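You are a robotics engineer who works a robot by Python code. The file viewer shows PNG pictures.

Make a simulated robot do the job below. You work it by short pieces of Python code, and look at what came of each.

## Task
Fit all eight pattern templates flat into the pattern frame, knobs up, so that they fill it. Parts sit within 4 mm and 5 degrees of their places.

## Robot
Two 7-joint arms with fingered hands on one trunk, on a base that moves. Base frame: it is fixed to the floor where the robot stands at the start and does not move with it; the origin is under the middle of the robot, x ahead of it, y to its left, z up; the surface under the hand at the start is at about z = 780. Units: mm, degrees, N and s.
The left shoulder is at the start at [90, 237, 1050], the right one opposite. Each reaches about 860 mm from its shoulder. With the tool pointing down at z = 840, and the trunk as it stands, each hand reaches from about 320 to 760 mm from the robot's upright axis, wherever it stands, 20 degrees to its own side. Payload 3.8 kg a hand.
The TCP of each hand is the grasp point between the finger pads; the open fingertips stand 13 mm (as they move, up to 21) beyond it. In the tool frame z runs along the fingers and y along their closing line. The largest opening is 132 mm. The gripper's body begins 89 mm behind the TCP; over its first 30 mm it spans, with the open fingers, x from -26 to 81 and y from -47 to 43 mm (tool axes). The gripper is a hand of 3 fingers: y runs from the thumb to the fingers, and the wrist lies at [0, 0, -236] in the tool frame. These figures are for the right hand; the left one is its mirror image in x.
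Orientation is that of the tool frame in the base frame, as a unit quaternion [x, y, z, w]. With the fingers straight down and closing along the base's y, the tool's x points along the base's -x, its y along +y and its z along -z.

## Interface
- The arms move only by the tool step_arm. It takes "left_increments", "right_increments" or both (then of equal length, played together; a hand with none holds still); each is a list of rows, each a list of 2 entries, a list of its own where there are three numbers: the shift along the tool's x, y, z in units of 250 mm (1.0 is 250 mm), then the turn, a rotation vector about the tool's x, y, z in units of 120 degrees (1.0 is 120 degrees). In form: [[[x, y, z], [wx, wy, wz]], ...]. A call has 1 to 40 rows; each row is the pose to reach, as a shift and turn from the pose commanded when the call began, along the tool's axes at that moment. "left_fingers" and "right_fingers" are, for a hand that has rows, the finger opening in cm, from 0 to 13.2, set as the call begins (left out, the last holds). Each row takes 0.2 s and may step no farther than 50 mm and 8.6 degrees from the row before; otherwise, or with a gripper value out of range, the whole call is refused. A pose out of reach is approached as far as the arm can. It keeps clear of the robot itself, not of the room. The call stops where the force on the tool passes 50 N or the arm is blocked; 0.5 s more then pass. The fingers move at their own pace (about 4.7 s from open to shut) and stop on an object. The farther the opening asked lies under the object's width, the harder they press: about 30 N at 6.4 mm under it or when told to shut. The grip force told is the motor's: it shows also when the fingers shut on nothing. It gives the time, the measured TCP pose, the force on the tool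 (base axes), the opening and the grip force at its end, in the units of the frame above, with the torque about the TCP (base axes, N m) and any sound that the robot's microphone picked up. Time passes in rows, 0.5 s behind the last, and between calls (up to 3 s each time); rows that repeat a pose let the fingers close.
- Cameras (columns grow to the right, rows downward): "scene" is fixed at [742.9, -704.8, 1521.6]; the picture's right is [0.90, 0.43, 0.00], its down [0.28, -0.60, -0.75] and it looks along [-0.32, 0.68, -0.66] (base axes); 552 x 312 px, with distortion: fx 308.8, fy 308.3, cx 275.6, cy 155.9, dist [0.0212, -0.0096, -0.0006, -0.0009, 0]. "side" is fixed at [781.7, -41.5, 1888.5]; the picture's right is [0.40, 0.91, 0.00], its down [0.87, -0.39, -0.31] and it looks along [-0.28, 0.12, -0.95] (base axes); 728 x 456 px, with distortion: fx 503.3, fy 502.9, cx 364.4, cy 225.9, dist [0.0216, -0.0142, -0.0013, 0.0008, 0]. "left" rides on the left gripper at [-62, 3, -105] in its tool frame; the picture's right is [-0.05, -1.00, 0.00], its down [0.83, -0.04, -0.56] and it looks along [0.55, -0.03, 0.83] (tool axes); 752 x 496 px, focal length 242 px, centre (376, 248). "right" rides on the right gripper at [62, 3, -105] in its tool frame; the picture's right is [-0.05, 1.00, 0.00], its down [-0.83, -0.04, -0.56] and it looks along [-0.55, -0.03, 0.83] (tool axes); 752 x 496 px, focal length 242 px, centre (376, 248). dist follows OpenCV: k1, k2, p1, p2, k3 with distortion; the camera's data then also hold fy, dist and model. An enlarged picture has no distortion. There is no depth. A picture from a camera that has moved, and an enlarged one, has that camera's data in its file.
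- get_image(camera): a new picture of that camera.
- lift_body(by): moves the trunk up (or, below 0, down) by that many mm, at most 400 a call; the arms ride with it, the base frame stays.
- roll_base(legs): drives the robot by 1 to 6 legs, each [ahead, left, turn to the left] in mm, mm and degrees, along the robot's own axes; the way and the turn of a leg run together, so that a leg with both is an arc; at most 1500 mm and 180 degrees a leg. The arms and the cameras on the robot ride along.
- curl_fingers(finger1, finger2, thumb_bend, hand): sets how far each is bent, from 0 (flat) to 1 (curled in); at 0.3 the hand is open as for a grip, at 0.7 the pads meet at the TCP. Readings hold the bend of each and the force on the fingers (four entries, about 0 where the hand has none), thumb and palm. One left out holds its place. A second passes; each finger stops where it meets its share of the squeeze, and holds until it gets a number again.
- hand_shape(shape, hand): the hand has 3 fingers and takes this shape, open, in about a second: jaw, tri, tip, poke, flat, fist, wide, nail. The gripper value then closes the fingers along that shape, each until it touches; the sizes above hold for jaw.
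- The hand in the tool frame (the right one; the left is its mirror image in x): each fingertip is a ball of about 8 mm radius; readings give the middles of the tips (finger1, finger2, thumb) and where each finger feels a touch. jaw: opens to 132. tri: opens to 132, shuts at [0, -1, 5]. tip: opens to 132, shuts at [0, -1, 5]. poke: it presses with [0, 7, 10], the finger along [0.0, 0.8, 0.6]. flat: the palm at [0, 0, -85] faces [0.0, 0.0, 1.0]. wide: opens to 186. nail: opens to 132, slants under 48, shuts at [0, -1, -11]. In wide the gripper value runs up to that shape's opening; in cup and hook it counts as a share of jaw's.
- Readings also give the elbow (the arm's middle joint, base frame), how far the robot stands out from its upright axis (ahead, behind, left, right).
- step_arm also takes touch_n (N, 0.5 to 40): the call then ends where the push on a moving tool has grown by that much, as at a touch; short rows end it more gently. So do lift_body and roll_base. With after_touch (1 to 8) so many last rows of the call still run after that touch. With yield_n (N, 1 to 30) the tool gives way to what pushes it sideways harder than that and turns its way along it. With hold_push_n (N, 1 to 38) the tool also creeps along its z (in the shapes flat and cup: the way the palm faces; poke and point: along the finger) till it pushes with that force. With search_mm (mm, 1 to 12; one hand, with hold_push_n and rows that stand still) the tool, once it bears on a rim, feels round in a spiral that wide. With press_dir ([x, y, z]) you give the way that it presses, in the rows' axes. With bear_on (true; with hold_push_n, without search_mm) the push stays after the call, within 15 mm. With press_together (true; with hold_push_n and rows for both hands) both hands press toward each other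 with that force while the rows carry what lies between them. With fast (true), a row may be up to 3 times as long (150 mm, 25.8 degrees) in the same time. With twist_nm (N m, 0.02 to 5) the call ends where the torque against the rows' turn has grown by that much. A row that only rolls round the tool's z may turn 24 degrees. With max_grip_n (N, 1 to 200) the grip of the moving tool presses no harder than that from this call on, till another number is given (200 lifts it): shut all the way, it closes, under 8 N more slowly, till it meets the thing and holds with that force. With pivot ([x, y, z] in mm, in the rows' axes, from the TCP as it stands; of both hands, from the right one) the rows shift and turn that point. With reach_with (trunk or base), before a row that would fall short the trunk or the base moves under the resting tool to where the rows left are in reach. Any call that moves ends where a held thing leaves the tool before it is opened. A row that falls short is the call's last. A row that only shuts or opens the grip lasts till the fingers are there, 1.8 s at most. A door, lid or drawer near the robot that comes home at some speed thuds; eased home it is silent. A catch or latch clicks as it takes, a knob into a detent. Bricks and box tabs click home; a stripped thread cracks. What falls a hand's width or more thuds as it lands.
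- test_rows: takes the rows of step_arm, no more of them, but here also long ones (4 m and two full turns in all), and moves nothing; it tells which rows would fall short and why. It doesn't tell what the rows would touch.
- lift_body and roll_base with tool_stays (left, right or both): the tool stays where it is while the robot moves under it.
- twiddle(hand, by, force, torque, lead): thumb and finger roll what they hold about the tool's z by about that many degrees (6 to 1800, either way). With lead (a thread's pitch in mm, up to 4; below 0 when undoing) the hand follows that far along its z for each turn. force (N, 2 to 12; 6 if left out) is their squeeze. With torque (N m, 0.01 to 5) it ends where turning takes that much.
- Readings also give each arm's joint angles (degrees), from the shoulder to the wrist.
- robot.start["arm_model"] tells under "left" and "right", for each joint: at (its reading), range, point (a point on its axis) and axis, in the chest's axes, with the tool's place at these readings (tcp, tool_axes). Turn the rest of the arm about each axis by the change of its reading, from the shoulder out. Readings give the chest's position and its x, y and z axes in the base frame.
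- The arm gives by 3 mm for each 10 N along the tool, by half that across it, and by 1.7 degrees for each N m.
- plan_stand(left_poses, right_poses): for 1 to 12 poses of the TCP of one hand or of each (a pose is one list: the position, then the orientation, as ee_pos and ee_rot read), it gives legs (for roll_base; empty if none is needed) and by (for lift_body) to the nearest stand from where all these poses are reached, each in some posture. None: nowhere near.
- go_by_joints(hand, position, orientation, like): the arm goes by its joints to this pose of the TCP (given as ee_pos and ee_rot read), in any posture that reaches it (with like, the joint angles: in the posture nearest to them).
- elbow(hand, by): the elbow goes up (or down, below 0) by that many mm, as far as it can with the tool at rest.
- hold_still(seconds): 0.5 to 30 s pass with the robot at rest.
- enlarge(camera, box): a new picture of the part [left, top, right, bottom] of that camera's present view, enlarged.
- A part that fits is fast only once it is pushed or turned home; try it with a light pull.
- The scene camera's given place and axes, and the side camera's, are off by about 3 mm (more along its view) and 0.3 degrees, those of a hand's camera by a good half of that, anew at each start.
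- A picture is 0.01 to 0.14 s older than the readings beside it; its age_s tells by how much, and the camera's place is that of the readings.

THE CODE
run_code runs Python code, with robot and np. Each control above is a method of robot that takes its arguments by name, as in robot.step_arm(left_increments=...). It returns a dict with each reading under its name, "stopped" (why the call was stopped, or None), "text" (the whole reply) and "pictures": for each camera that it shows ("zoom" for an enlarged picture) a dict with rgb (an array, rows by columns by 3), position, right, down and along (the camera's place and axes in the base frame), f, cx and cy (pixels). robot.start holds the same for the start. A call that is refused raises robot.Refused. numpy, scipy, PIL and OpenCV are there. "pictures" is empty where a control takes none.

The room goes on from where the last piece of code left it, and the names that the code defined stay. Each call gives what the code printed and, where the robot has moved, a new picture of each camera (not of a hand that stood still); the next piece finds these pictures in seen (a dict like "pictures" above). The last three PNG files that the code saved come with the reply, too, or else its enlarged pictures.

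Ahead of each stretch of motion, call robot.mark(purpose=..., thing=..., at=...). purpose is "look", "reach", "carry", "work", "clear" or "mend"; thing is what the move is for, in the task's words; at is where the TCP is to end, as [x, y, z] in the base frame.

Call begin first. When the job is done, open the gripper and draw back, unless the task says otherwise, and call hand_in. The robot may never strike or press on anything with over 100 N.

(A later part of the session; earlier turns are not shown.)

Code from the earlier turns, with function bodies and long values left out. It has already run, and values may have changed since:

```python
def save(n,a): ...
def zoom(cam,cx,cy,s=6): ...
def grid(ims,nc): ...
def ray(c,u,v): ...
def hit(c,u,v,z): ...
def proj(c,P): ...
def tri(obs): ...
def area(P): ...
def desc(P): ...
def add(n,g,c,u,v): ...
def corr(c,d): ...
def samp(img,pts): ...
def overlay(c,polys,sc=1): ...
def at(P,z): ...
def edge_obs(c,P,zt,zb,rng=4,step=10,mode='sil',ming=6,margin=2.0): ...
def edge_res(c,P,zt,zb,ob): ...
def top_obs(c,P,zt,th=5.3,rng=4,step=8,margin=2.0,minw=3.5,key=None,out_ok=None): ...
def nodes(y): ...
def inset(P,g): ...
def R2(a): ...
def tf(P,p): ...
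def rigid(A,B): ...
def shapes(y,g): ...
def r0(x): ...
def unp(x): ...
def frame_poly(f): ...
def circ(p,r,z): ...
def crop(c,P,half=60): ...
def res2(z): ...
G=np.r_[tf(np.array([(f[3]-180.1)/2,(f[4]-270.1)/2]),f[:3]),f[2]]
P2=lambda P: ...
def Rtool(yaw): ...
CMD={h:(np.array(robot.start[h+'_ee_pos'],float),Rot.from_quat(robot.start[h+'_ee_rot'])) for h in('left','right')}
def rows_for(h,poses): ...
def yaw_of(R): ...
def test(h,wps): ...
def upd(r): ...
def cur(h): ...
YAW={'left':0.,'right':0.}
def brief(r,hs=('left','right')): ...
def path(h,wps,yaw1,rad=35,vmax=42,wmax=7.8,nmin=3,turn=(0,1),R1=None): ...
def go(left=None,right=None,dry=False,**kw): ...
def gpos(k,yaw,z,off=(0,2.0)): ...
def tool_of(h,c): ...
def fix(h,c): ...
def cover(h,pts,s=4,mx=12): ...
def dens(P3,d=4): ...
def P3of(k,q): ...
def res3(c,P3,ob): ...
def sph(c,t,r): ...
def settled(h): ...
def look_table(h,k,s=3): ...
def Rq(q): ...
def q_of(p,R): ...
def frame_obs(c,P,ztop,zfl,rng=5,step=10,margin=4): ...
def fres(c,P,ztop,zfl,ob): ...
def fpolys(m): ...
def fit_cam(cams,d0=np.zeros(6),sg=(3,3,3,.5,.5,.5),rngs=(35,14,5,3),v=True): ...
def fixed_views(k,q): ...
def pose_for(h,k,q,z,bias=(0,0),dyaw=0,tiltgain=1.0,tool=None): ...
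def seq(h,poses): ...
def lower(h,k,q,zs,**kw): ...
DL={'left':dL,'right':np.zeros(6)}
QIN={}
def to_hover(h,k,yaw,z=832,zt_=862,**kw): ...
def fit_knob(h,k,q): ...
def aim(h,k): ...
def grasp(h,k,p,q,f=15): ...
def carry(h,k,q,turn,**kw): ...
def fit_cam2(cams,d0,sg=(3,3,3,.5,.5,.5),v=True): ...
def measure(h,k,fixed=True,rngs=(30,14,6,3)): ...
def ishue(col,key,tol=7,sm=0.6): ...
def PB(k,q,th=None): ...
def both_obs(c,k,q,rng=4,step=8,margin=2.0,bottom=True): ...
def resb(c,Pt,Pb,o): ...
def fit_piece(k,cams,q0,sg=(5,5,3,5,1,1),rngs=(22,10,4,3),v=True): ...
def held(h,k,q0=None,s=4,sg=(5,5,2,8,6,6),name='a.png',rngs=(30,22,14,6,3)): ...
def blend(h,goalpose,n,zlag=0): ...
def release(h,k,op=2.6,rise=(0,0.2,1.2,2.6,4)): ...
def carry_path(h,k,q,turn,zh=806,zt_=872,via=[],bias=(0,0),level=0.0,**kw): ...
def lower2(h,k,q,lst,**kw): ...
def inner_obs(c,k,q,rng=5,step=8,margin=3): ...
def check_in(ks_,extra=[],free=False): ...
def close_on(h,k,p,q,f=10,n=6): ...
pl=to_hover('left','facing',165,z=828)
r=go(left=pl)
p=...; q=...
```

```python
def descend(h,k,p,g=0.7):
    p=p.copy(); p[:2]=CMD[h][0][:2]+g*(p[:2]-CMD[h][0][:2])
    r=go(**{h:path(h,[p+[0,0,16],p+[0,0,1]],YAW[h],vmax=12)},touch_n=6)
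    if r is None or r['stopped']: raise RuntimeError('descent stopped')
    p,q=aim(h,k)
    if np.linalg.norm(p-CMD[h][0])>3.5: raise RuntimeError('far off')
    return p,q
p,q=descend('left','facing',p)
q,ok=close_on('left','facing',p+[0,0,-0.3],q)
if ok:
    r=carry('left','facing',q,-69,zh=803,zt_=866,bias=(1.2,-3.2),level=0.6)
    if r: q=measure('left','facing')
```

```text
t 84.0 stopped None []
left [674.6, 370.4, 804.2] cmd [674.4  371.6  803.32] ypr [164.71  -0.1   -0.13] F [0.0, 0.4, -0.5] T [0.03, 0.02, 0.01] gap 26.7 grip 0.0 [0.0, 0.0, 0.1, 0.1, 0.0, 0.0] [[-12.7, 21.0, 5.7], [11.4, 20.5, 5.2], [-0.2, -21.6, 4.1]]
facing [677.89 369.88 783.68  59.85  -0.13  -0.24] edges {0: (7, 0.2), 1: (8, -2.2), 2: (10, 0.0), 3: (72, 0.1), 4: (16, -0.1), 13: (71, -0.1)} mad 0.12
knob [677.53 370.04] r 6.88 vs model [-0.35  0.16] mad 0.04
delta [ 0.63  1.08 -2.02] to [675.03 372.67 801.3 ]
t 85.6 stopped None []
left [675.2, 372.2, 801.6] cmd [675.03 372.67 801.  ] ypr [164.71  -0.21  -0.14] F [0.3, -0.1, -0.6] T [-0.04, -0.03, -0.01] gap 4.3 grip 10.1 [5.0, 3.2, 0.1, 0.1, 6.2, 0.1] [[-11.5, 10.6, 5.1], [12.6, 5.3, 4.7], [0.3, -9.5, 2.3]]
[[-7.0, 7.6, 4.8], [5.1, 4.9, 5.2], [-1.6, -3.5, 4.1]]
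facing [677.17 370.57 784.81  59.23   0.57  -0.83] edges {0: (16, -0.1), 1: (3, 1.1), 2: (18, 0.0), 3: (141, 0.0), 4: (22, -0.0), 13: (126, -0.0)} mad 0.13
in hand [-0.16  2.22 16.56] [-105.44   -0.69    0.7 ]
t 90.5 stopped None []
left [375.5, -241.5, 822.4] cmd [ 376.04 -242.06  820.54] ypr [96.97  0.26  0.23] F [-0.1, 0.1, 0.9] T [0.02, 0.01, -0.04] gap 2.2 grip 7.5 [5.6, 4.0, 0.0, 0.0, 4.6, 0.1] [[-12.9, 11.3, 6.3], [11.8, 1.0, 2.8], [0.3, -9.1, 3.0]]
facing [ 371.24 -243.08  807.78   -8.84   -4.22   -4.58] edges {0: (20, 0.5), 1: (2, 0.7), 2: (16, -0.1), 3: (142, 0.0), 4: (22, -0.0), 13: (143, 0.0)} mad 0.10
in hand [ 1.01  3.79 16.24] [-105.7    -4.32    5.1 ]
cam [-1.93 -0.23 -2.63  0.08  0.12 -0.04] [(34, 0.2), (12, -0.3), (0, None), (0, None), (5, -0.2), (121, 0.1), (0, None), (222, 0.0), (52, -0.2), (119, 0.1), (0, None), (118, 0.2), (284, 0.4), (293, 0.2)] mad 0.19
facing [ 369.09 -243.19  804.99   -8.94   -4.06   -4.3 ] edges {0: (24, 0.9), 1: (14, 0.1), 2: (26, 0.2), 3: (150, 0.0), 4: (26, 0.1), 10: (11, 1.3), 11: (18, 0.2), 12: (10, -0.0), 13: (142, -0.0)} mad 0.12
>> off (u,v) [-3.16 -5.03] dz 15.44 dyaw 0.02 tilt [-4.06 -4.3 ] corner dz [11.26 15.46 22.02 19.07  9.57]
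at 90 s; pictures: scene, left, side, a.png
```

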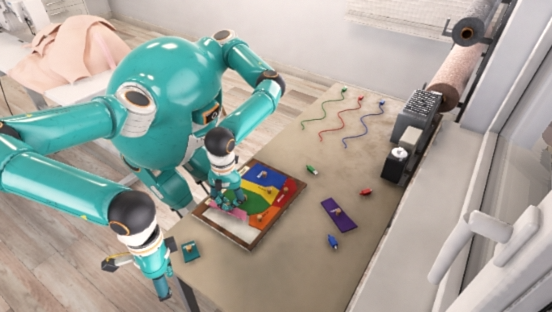

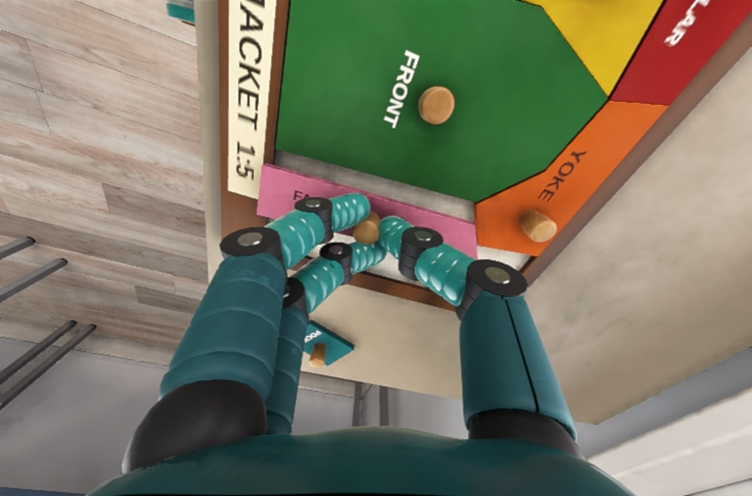

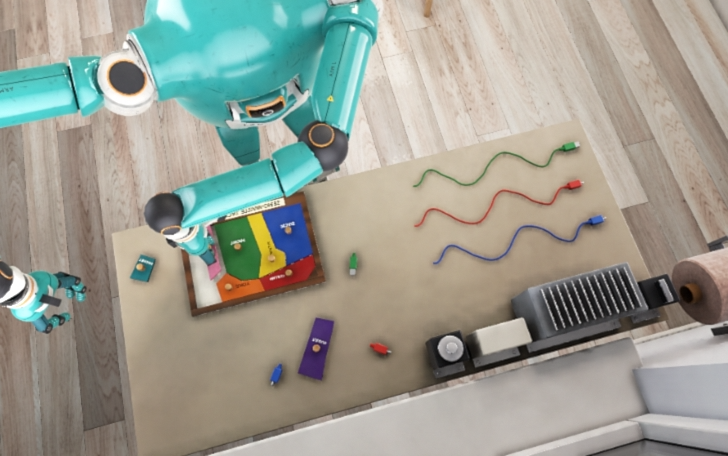

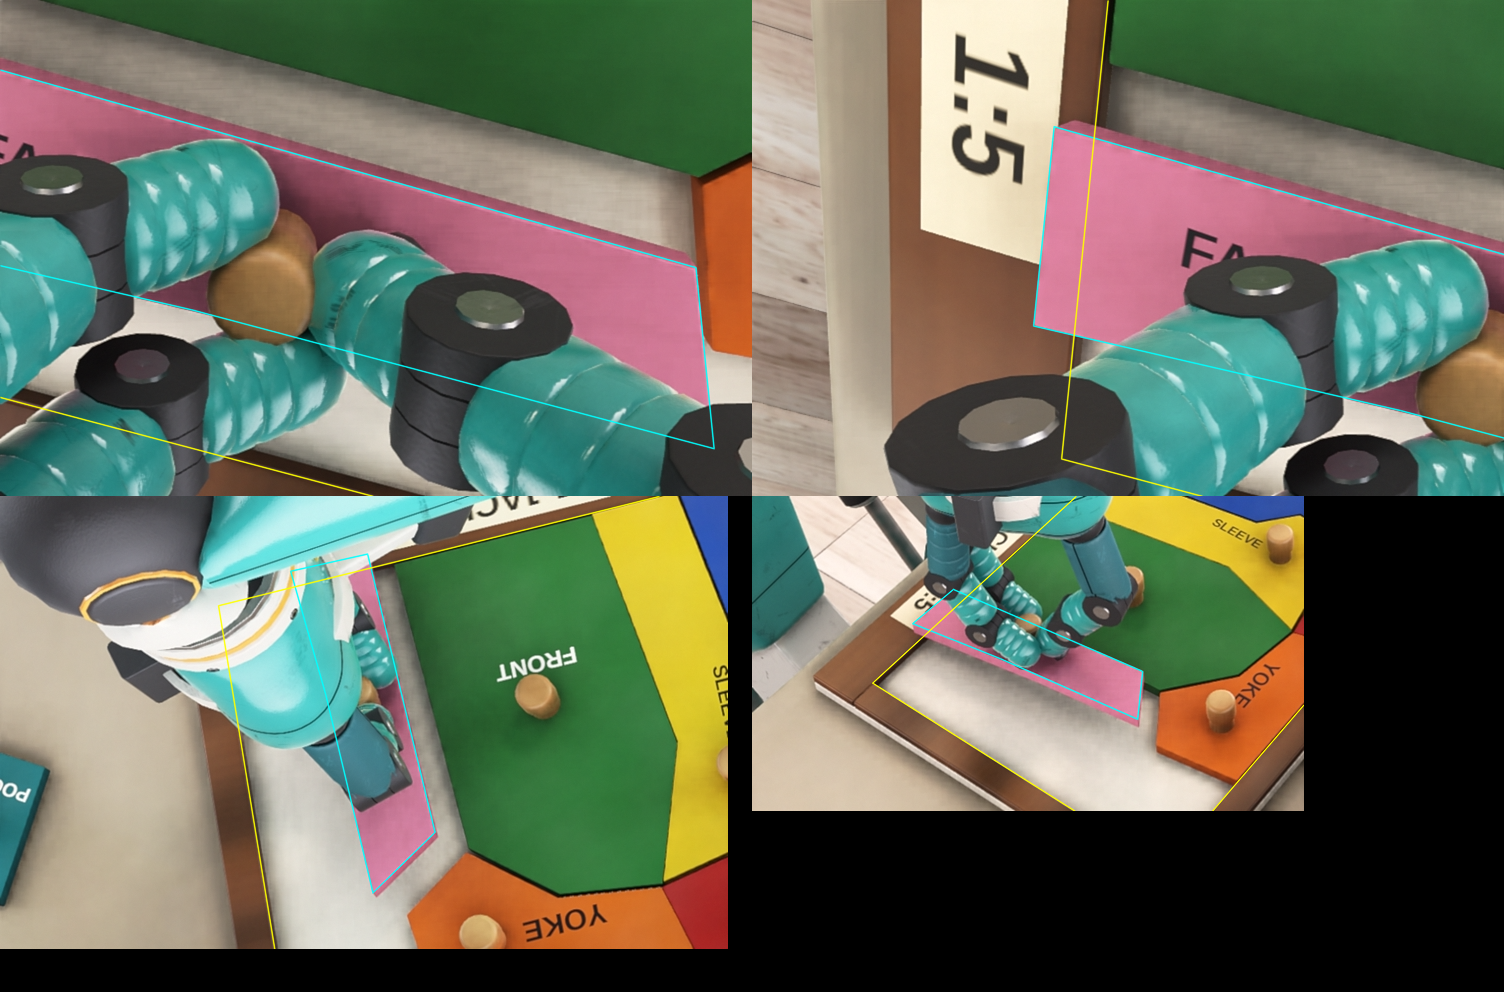

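```python
r=go(left=blend('left',pose_for('left','facing',q,797.3,bias=(0.8,-3.2)),4,1),touch_n=3)
q=measure('left','facing')
```

```text
t 91.8 stopped None []
left [380.0, -241.9, 811.6] cmd [ 381.44 -242.01  812.57] ypr [96.49  4.39  4.38] F [-0.2, 0.8, -0.6] T [0.0, -0.01, -0.02] gap 2.2 grip 7.1 [5.7, 4.0, 0.1, 0.1, 4.6, 0.0] [[-12.9, 11.3, 6.3], [11.8, 1.0, 2.8], [0.3, -9.1, 3.0]]
facing [ 376.26 -241.29  795.55   -9.      0.13   -0.55] edges {0: (20, 0.6), 1: (2, 0.8), 2: (15, -0.1), 3: (143, 0.0), 4: (22, -0.0), 13: (145, 0.0)} mad 0.09
in hand [ 0.98  3.88 16.21] [-105.61   -4.54    5.06]
cam [-2.19 -0.87 -0.25  0.11  0.04  0.02] [(122, 0.2), (8, -0.5), (0, None), (0, None), (10, 0.2), (120, 0.2), (0, None), (196, 0.1), (118, -0.0), (188, 0.3), (0, None), (143, -0.1), (308, 0.3), (286, 0.3)] mad 0.20
facing [ 374.16 -241.95  795.11   -9.09    0.41   -0.15] edges {0: (27, 1.1), 1: (19, 0.3), 2: (26, 0.1), 3: (150, 0.1), 4: (25, 0.1), 10: (12, 1.2), 11: (19, 0.2), 12: (10, 0.1), 13: (144, -0.0)} mad 0.12
>> off (u,v) [ 1.66 -3.02] dz 5.56 dyaw -0.13 tilt [ 0.41 -0.15] corner dz [5.32 5.45 5.62 5.78 5.54]
at 92 s; pictures: scene, left, side, a.png
```

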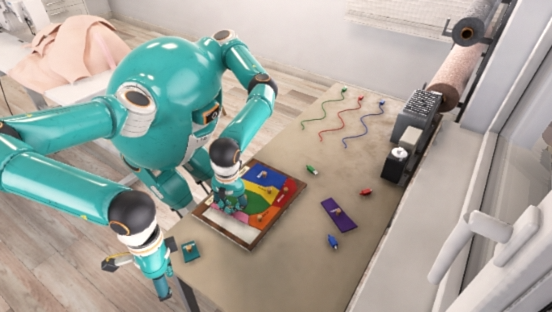

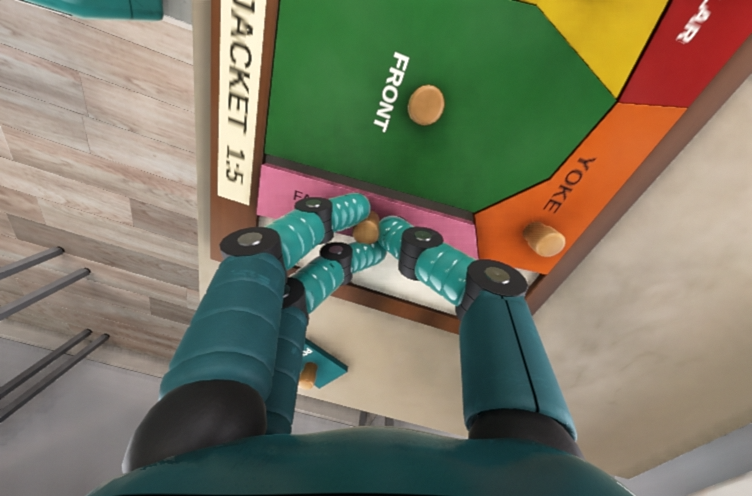

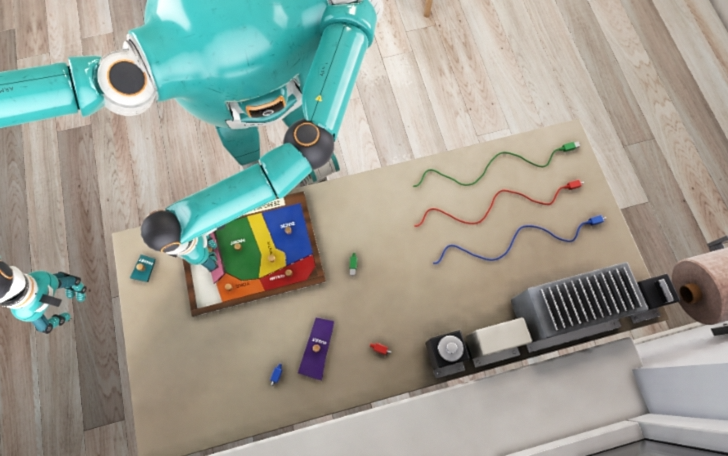

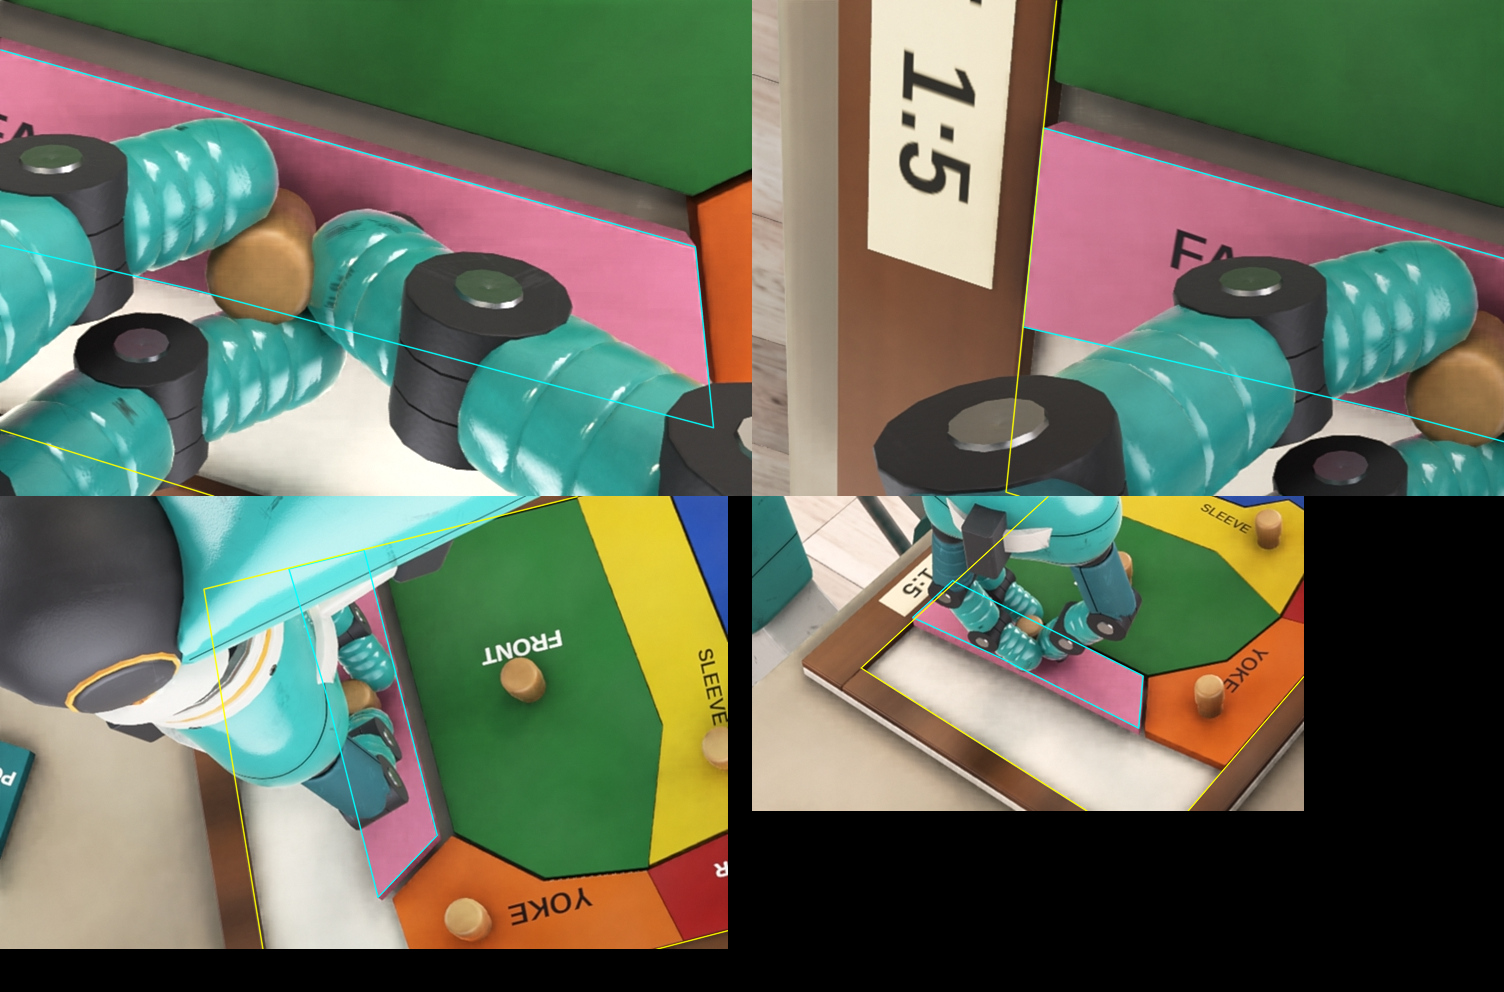

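```python
r=go(left=lower2('left','facing',q,[(1.3,-3,793.5),(1.0,-2.6,791.6),(0.5,-0.9,790.9),(0.1,0.8,790.5),(0,1.9,790.1),(0,2.0,789.5)]),touch_n=3)
q=measure('left','facing')
```

```text
t 93.2 stopped None []
left [379.0, -237.8, 807.2] cmd [ 380.63 -236.67  806.95] ypr [96.56  4.8   4.28] F [0.4, -0.6, 0.2] T [0.01, 0.04, 0.0] gap 2.2 grip 7.0 [5.8, 4.0, 0.1, 0.0, 4.7, 0.0] [[-12.9, 11.3, 6.3], [11.8, 1.0, 2.8], [0.3, -9.1, 3.0]]
facing [ 376.39 -236.31  791.45   -8.62   -1.09   -1.1 ] edges {0: (18, 0.2), 1: (2, -0.0), 2: (16, -0.1), 3: (92, -0.0), 4: (22, -0.0)} mad 0.29
in hand [ 0.9   4.39 16.15] [-105.2    -5.38    6.19]
cam [-3.03 -0.65 -1.36  0.04  0.05 -0.  ] [(131, 0.2), (12, -0.6), (0, None), (0, None), (10, 0.5), (169, 0.2), (0, None), (170, 0.1), (124, -0.1), (84, 0.1), (0, None), (130, -0.2), (283, 0.6), (245, 0.2)] mad 0.22
facing [ 373.9  -236.92  789.8    -9.07    0.2     0.28] edges {0: (28, 1.1), 1: (22, 0.3), 2: (16, 0.1), 3: (99, -0.0), 4: (25, 0.1)} mad 0.33
>> off (u,v) [0.61 1.91] dz 0.25 dyaw -0.10 tilt [0.2  0.28] corner dz [ 0.53  0.26 -0.15  0.01  0.61]
at 93 s; pictures: scene, left, side, a.png
```

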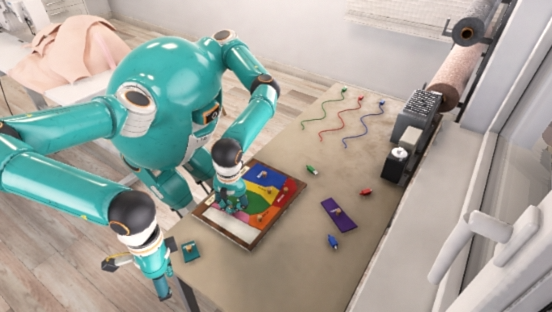

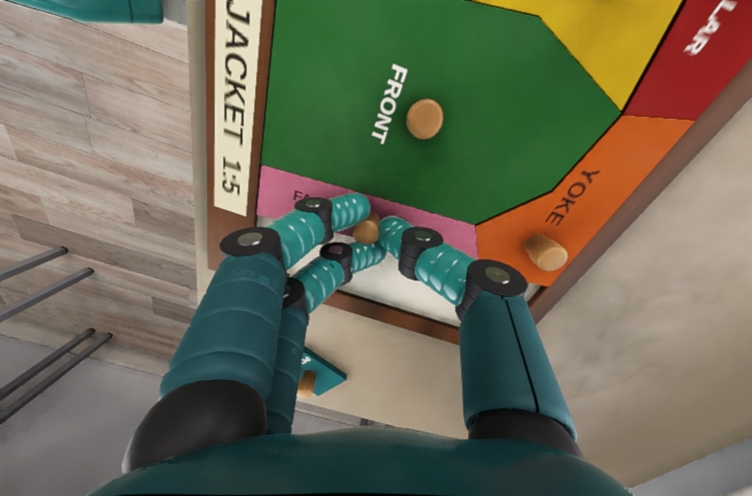

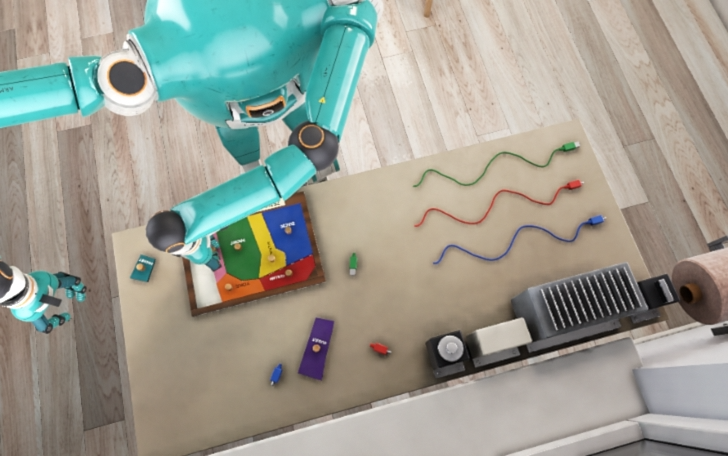

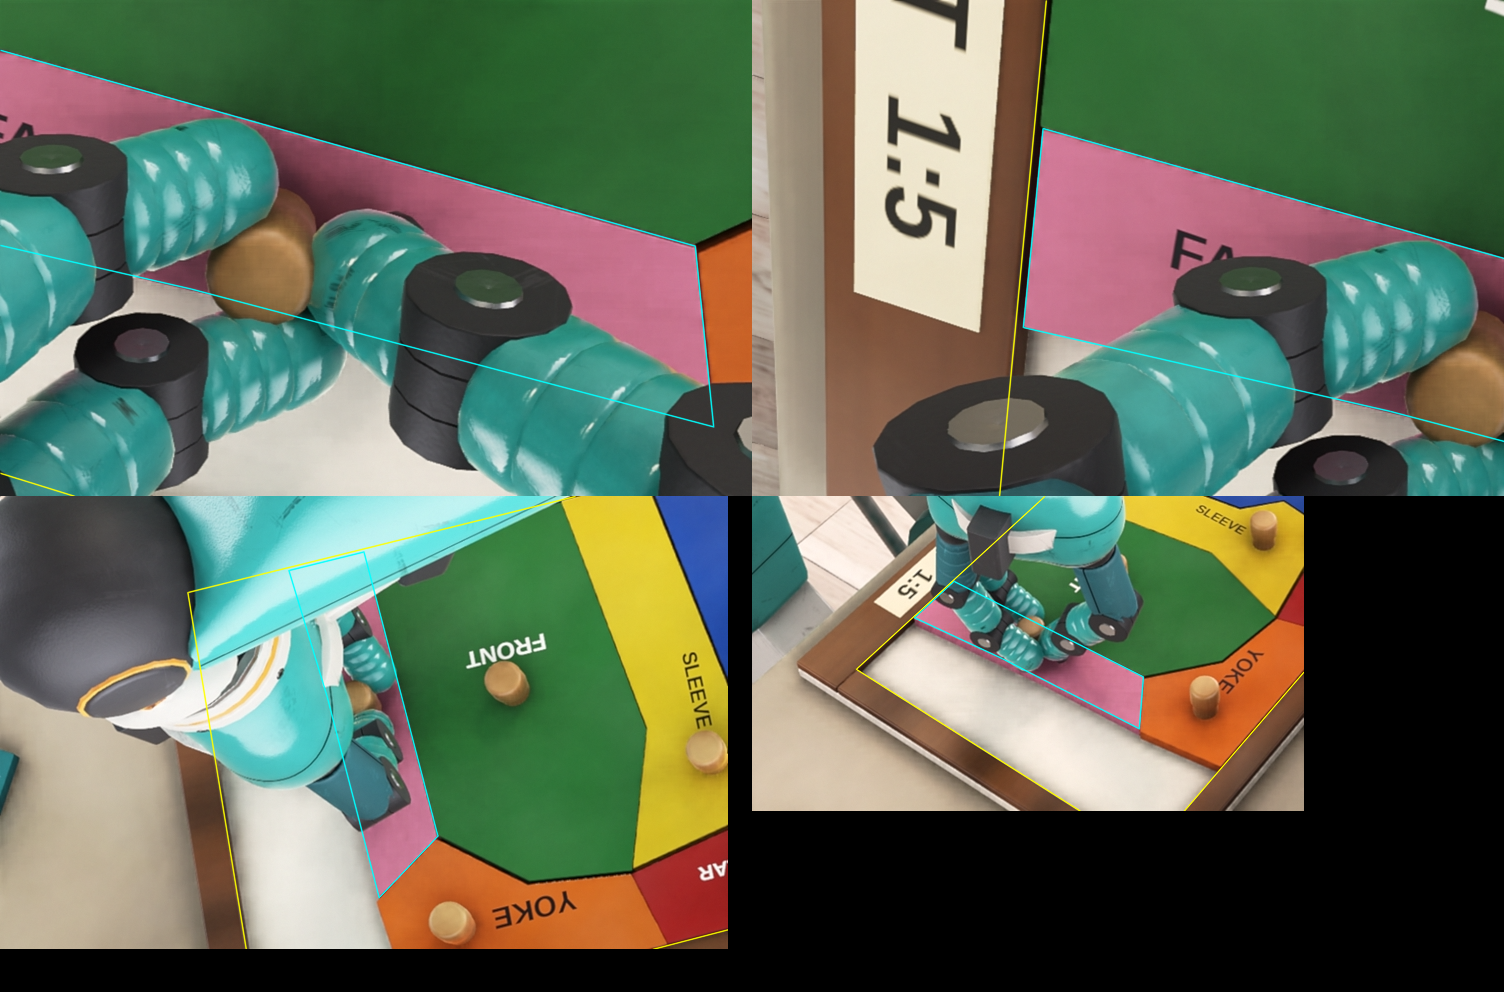

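```python
def release(h,k,op=2.6,rise=(0,0.1,0.8,2,3.5),side=(0,0)):
    robot.mark(purpose='clear',thing=k.upper()+' pattern template',at=list(map(float,CMD[h][0]+[0,0,40])))
    sv=R2(G[2])@np.array(side,float)
    return go(**{h:([(CMD[h][0]+[*(sv*w),z],CMD[h][1]) for z,w in zip(rise,(0.2,0.7,1,1,1))],YAW[h]),h+'_fingers':op})
r=release('left','facing',rise=(0,0.2,1.2,2.6,4),side=(-0.5,-0.8))
pl=path('left',[np.r_[CMD['left'][0][:2],880],[450,330,920]],40,rad=30,turn=(0.08,1))
pg=gpos('gusset',50,828); pr=path('right',[pg+[0,0,40],pg],50,rad=30); pr=([CMD['right']]*4+pr[0],pr[1])
robot.mark(purpose='reach',thing='GUSSET pattern template (left hand draws back)',at=[*map(float,pg[:2]),802.])
r=go(left=pl,right=pr)
if r:
    QIN['facing']=q.copy()
    check_in(['collar','back','sleeve','front','yoke','facing'])
    p,q=aim('right','gusset')
```

```text
t 95.3 stopped None []
left [379.8, -236.5, 810.2] cmd [ 380.01 -237.38  810.95] ypr [96.56  4.8   4.28] F [-1.1, 0.0, 0.0] T [-0.02, 0.01, 0.02] gap 26.2 grip 0.2 [0.0, 0.1, 0.0, 0.0, 0.0, 0.1] [[-12.5, 22.3, 6.3], [11.9, 21.9, 4.5], [0.4, -24.0, 5.6]]
t 99.8 stopped None []
left [452.8, 330.7, 921.6] cmd [450. 330. 920.] ypr [39.77 -0.28  0.22] F [0.4, -0.8, -1.1] T [-0.01, 0.0, 0.02] gap 26.6 grip 0.2 [0.0, 0.0, 0.0, 0.1, 0.1, 0.0] [[-12.5, 22.3, 6.3], [11.9, 21.9, 4.5], [0.6, -22.4, 4.4]]
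right [663.6, -107.2, 827.9] cmd [ 666.98 -106.8   828.  ] ypr [49.65 -0.25 -0.26] F [-0.5, 0.6, -0.2] T [0.01, -0.03, 0.0] gap 26.7 grip 0.1 [0.0, 0.0, 0.1, 0.0, 0.0, 0.0] [[12.6, 21.4, 4.8], [-11.8, 20.4, 4.8], [-0.9, -22.6, 4.2]]
collar off [0.84 0.26] dz 0.00 dyaw -0.02 [ 0. -0.] n 408 mad 0.12 bias 0.17
back off [-0.61  1.11] dz 0.00 dyaw 0.08 [-0.  0.] n 468 mad 0.23 bias -0.20
sleeve off [-0.31  0.83] dz 0.00 dyaw 0.09 [-0.  0.] n 612 mad 0.11 bias 0.10
front off [0.15 1.71] dz 0.00 dyaw -0.14 [-0.  0.] n 399 mad 0.29 bias 0.03
yoke off [ 0.71 -0.84] dz 0.00 dyaw -0.12 [ 0. -0.] n 178 mad 0.28 bias 0.63
facing off [-0.58  1.52] dz -0.00 dyaw -0.29 [0. 0.] n 357 mad 0.43 bias 0.48
gusset [ 667.58 -105.57  783.82  -40.63    0.14    0.04] edges {0: (22, -0.0), 1: (1, -0.3), 2: (24, 0.0), 3: (14, -0.0), 4: (72, 0.0), 14: (72, 0.0)} mad 0.10
knob [ 667.36 -105.54] r 6.94 vs model [-0.22  0.03] mad 0.04
delta [  2.5    0.14 -25.1 ] to [ 669.48 -106.66  802.9 ]
at 100 s; pictures: scene, right, left, side, a.png
```

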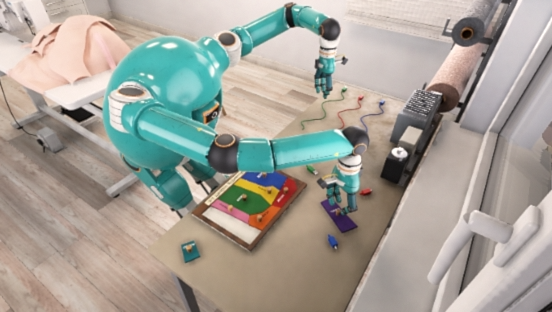

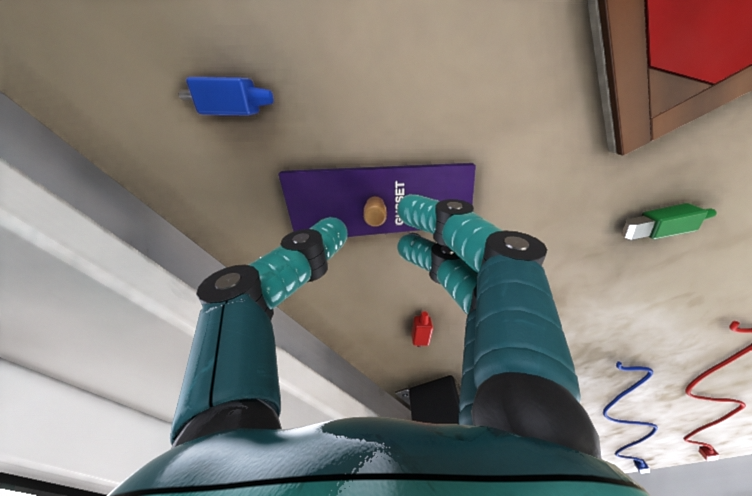

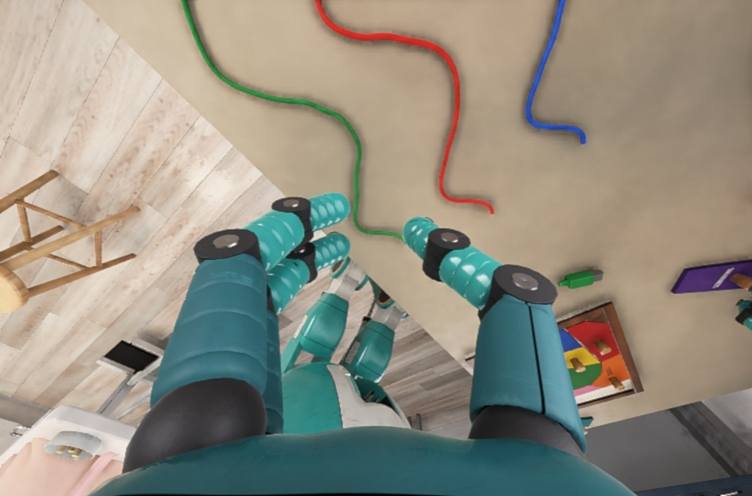

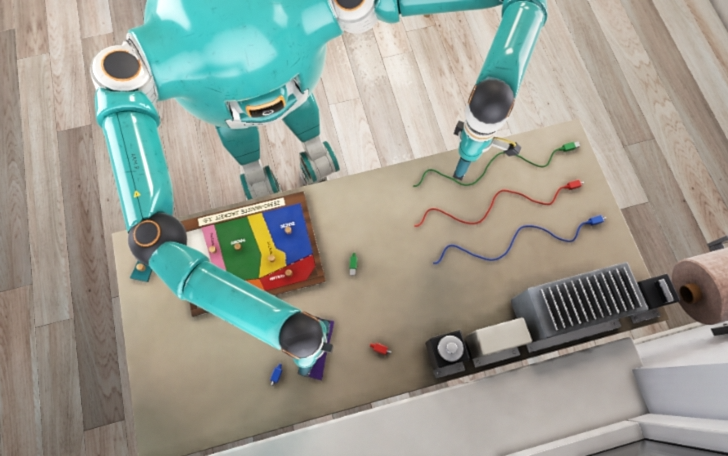

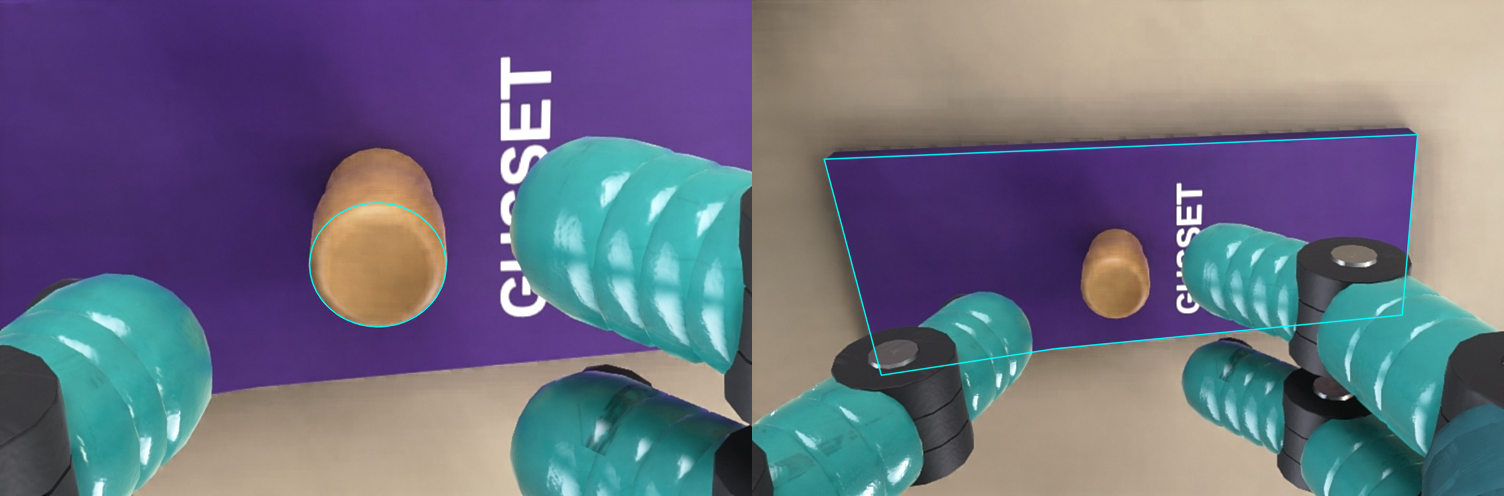

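```python
p,q=descend('right','gusset',p,g=0.6)
q,ok=close_on('right','gusset',p+[0,0,-0.3],q,f=8)
if ok:
    r=carry('right','gusset',q,32,zh=804,zt_=860,bias=(-0.3,0),level=0.6)
    if r: q=measure('right','gusset')
```

```text
t 101.3 stopped None []
right [668.0, -108.1, 804.8] cmd [ 668.48 -106.71  803.9 ] ypr [49.9  -0.2  -0.16] F [-0.5, -0.6, 0.1] T [0.0, 0.0, 0.0] gap 26.7 grip 0.1 [0.0, 0.0, 0.0, 0.0, 0.0, 0.1] [[12.6, 21.4, 4.8], [-11.8, 20.4, 4.8], [-0.9, -22.6, 4.2]]
gusset [ 665.45 -107.37  782.6   -40.52    0.12    0.02] edges {0: (20, 0.0), 1: (7, -0.2), 2: (15, -0.0), 3: (16, 0.0), 4: (79, 0.1), 14: (83, -0.1)} mad 0.11
knob [ 665.3  -107.24] r 6.91 vs model [-0.15  0.13] mad 0.04
delta [ 0.49  0.96 -1.87] to [ 668.97 -105.76  802.03]
t 103.0 stopped None []
right [667.9, -106.1, 801.3] cmd [ 668.97 -105.76  801.73] ypr [49.8  -0.2  -0.16] F [-1.2, 0.4, -0.3] T [0.02, 0.01, 0.03] gap 5.0 grip 5.9 [3.5, 1.7, 0.0, 0.0, 3.4, 0.0] [[12.1, 10.9, 4.9], [-11.6, 6.0, 4.0], [-0.1, -10.9, 3.6]]
[[7.3, 7.1, 4.9], [-5.7, 4.6, 4.5], [1.8, -3.6, 4.2]]
gusset [ 666.37 -106.31  783.79  -38.66    0.68   -0.85] edges {0: (32, 0.0), 2: (7, -0.1), 3: (28, 0.0), 4: (147, -0.0), 14: (147, -0.0)} mad 0.08
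in hand [ 0.32  2.44 15.27] [-88.54   0.13  -1.13]
at 103 s; pictures: scene, right, side, a.png
```

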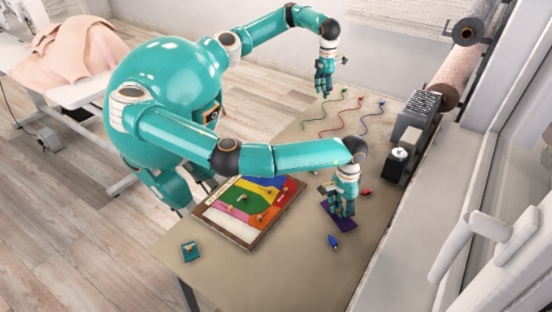

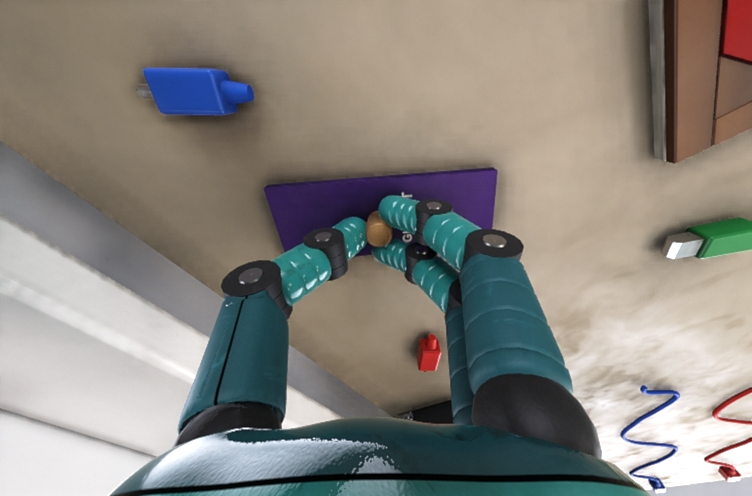

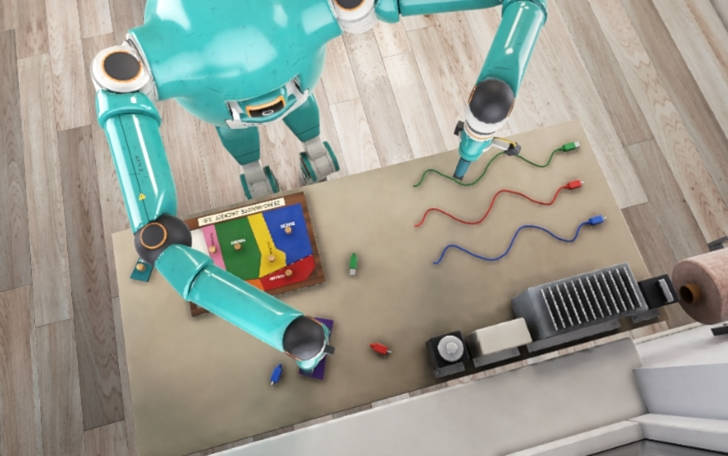

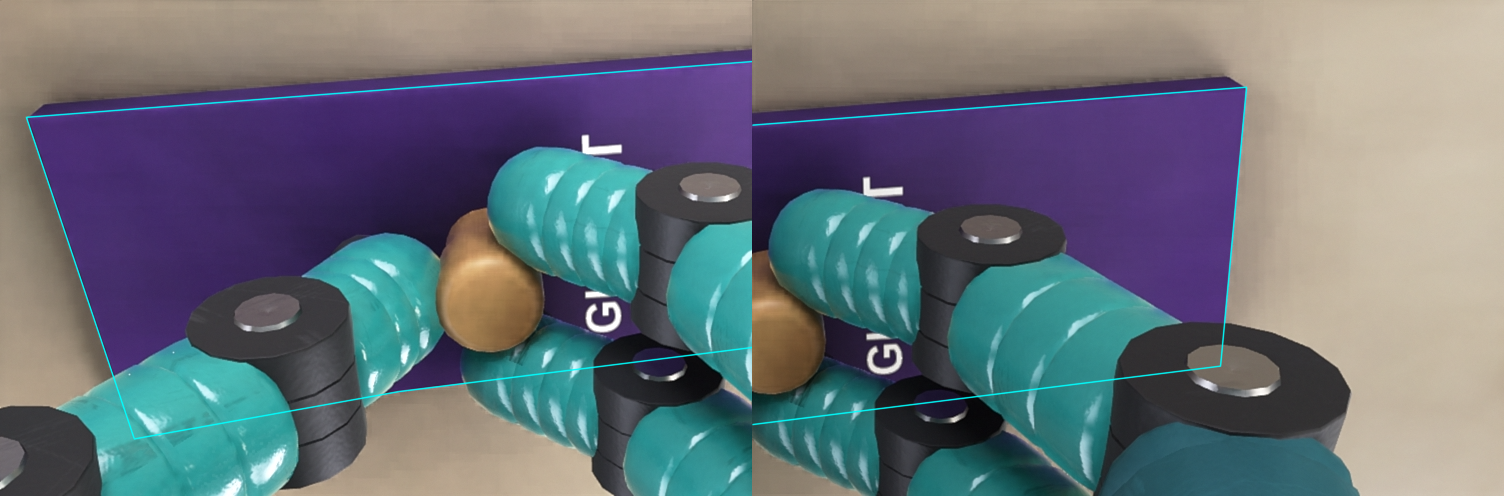

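```python
r=carry('right','gusset',q,32,zh=804,zt_=860,bias=(-0.3,0),level=0.6)
if r:
    q=measure('right','gusset')
    ex=[corr(z,DL['right']) for z in cover('right',np.concatenate([dens(P3of(j,QIN[j])) for j in('yoke','facing')]),5)[1]]
    check_in(['collar','front','yoke','facing'],extra=ex)
    z=fix('side',zoom('side',232,283,6)); save('b.png',grid([z['rgb']]+[overlay(z,[(P3of(j,QIN[j]),(0,255,255)) for j in('yoke','facing')]) for z in [z]+ex[:2]],2))
```

```text
t 106.0 stopped None []
right [424.7, -279.7, 819.3] cmd [ 427.61 -278.18  820.27] ypr [79.61 -0.25 -0.84] F [0.2, 0.2, 0.2] T [-0.01, 0.0, 0.01] gap 4.9 grip 8.2 [5.9, 2.3, 0.0, 0.0, 6.5, 0.1] [[12.1, 10.9, 4.9], [-11.2, 5.8, 3.7], [0.0, -9.7, 3.6]]
gusset [ 430.76 -282.6   805.77   -2.72    1.46   11.38] edges {0: (17, -0.4), 2: (9, 0.1), 3: (9, -0.1), 4: (131, -0.0), 14: (145, 0.1)} mad 0.20
in hand [ 1.15 -4.93 10.92] [-82.23  11.74  -0.2 ]
cam [-2.56  0.18  0.45  0.11  0.08  0.18] [(98, -1.9), (0, None), (0, None), (0, None), (67, 0.0), (133, 0.1), (12, 0.2), (115, 0.3), (248, -0.2), (90, -0.1), (65, -0.1), (106, 0.2), (120, 0.3), (62, 1.8), (62, -0.3)] mad 0.26
gusset [ 427.34 -282.13  806.52   -2.7     1.49   10.83] edges {0: (14, -0.3), 1: (3, 2.3), 2: (10, 0.4), 3: (10, -0.7), 4: (135, -0.0), 14: (160, 0.1)} mad 0.22
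>> off (u,v) [ 2.48 -3.5 ] dz 16.97 dyaw 6.26 tilt [ 1.49 10.83] corner dz [ 5.4   6.29 14.41 29.72 28.28]
collar off [0.86 0.24] dz -0.00 dyaw -0.04 [0. 0.] n 425 mad 0.12 bias 0.20
front off [0.19 1.8 ] dz 0.01 dyaw -0.16 [-0.01  0.01] n 480 mad 0.25 bias 0.32
yoke off [0.89 0.76] dz -0.00 dyaw -0.02 [-0.  0.] n 448 mad 0.18 bias 0.20
facing off [-0.63  1.91] dz 0.01 dyaw 0.18 [ 0. -0.] n 341 mad 0.40 bias -0.19
at 106 s; pictures: scene, right, side, a.png, b.png
```

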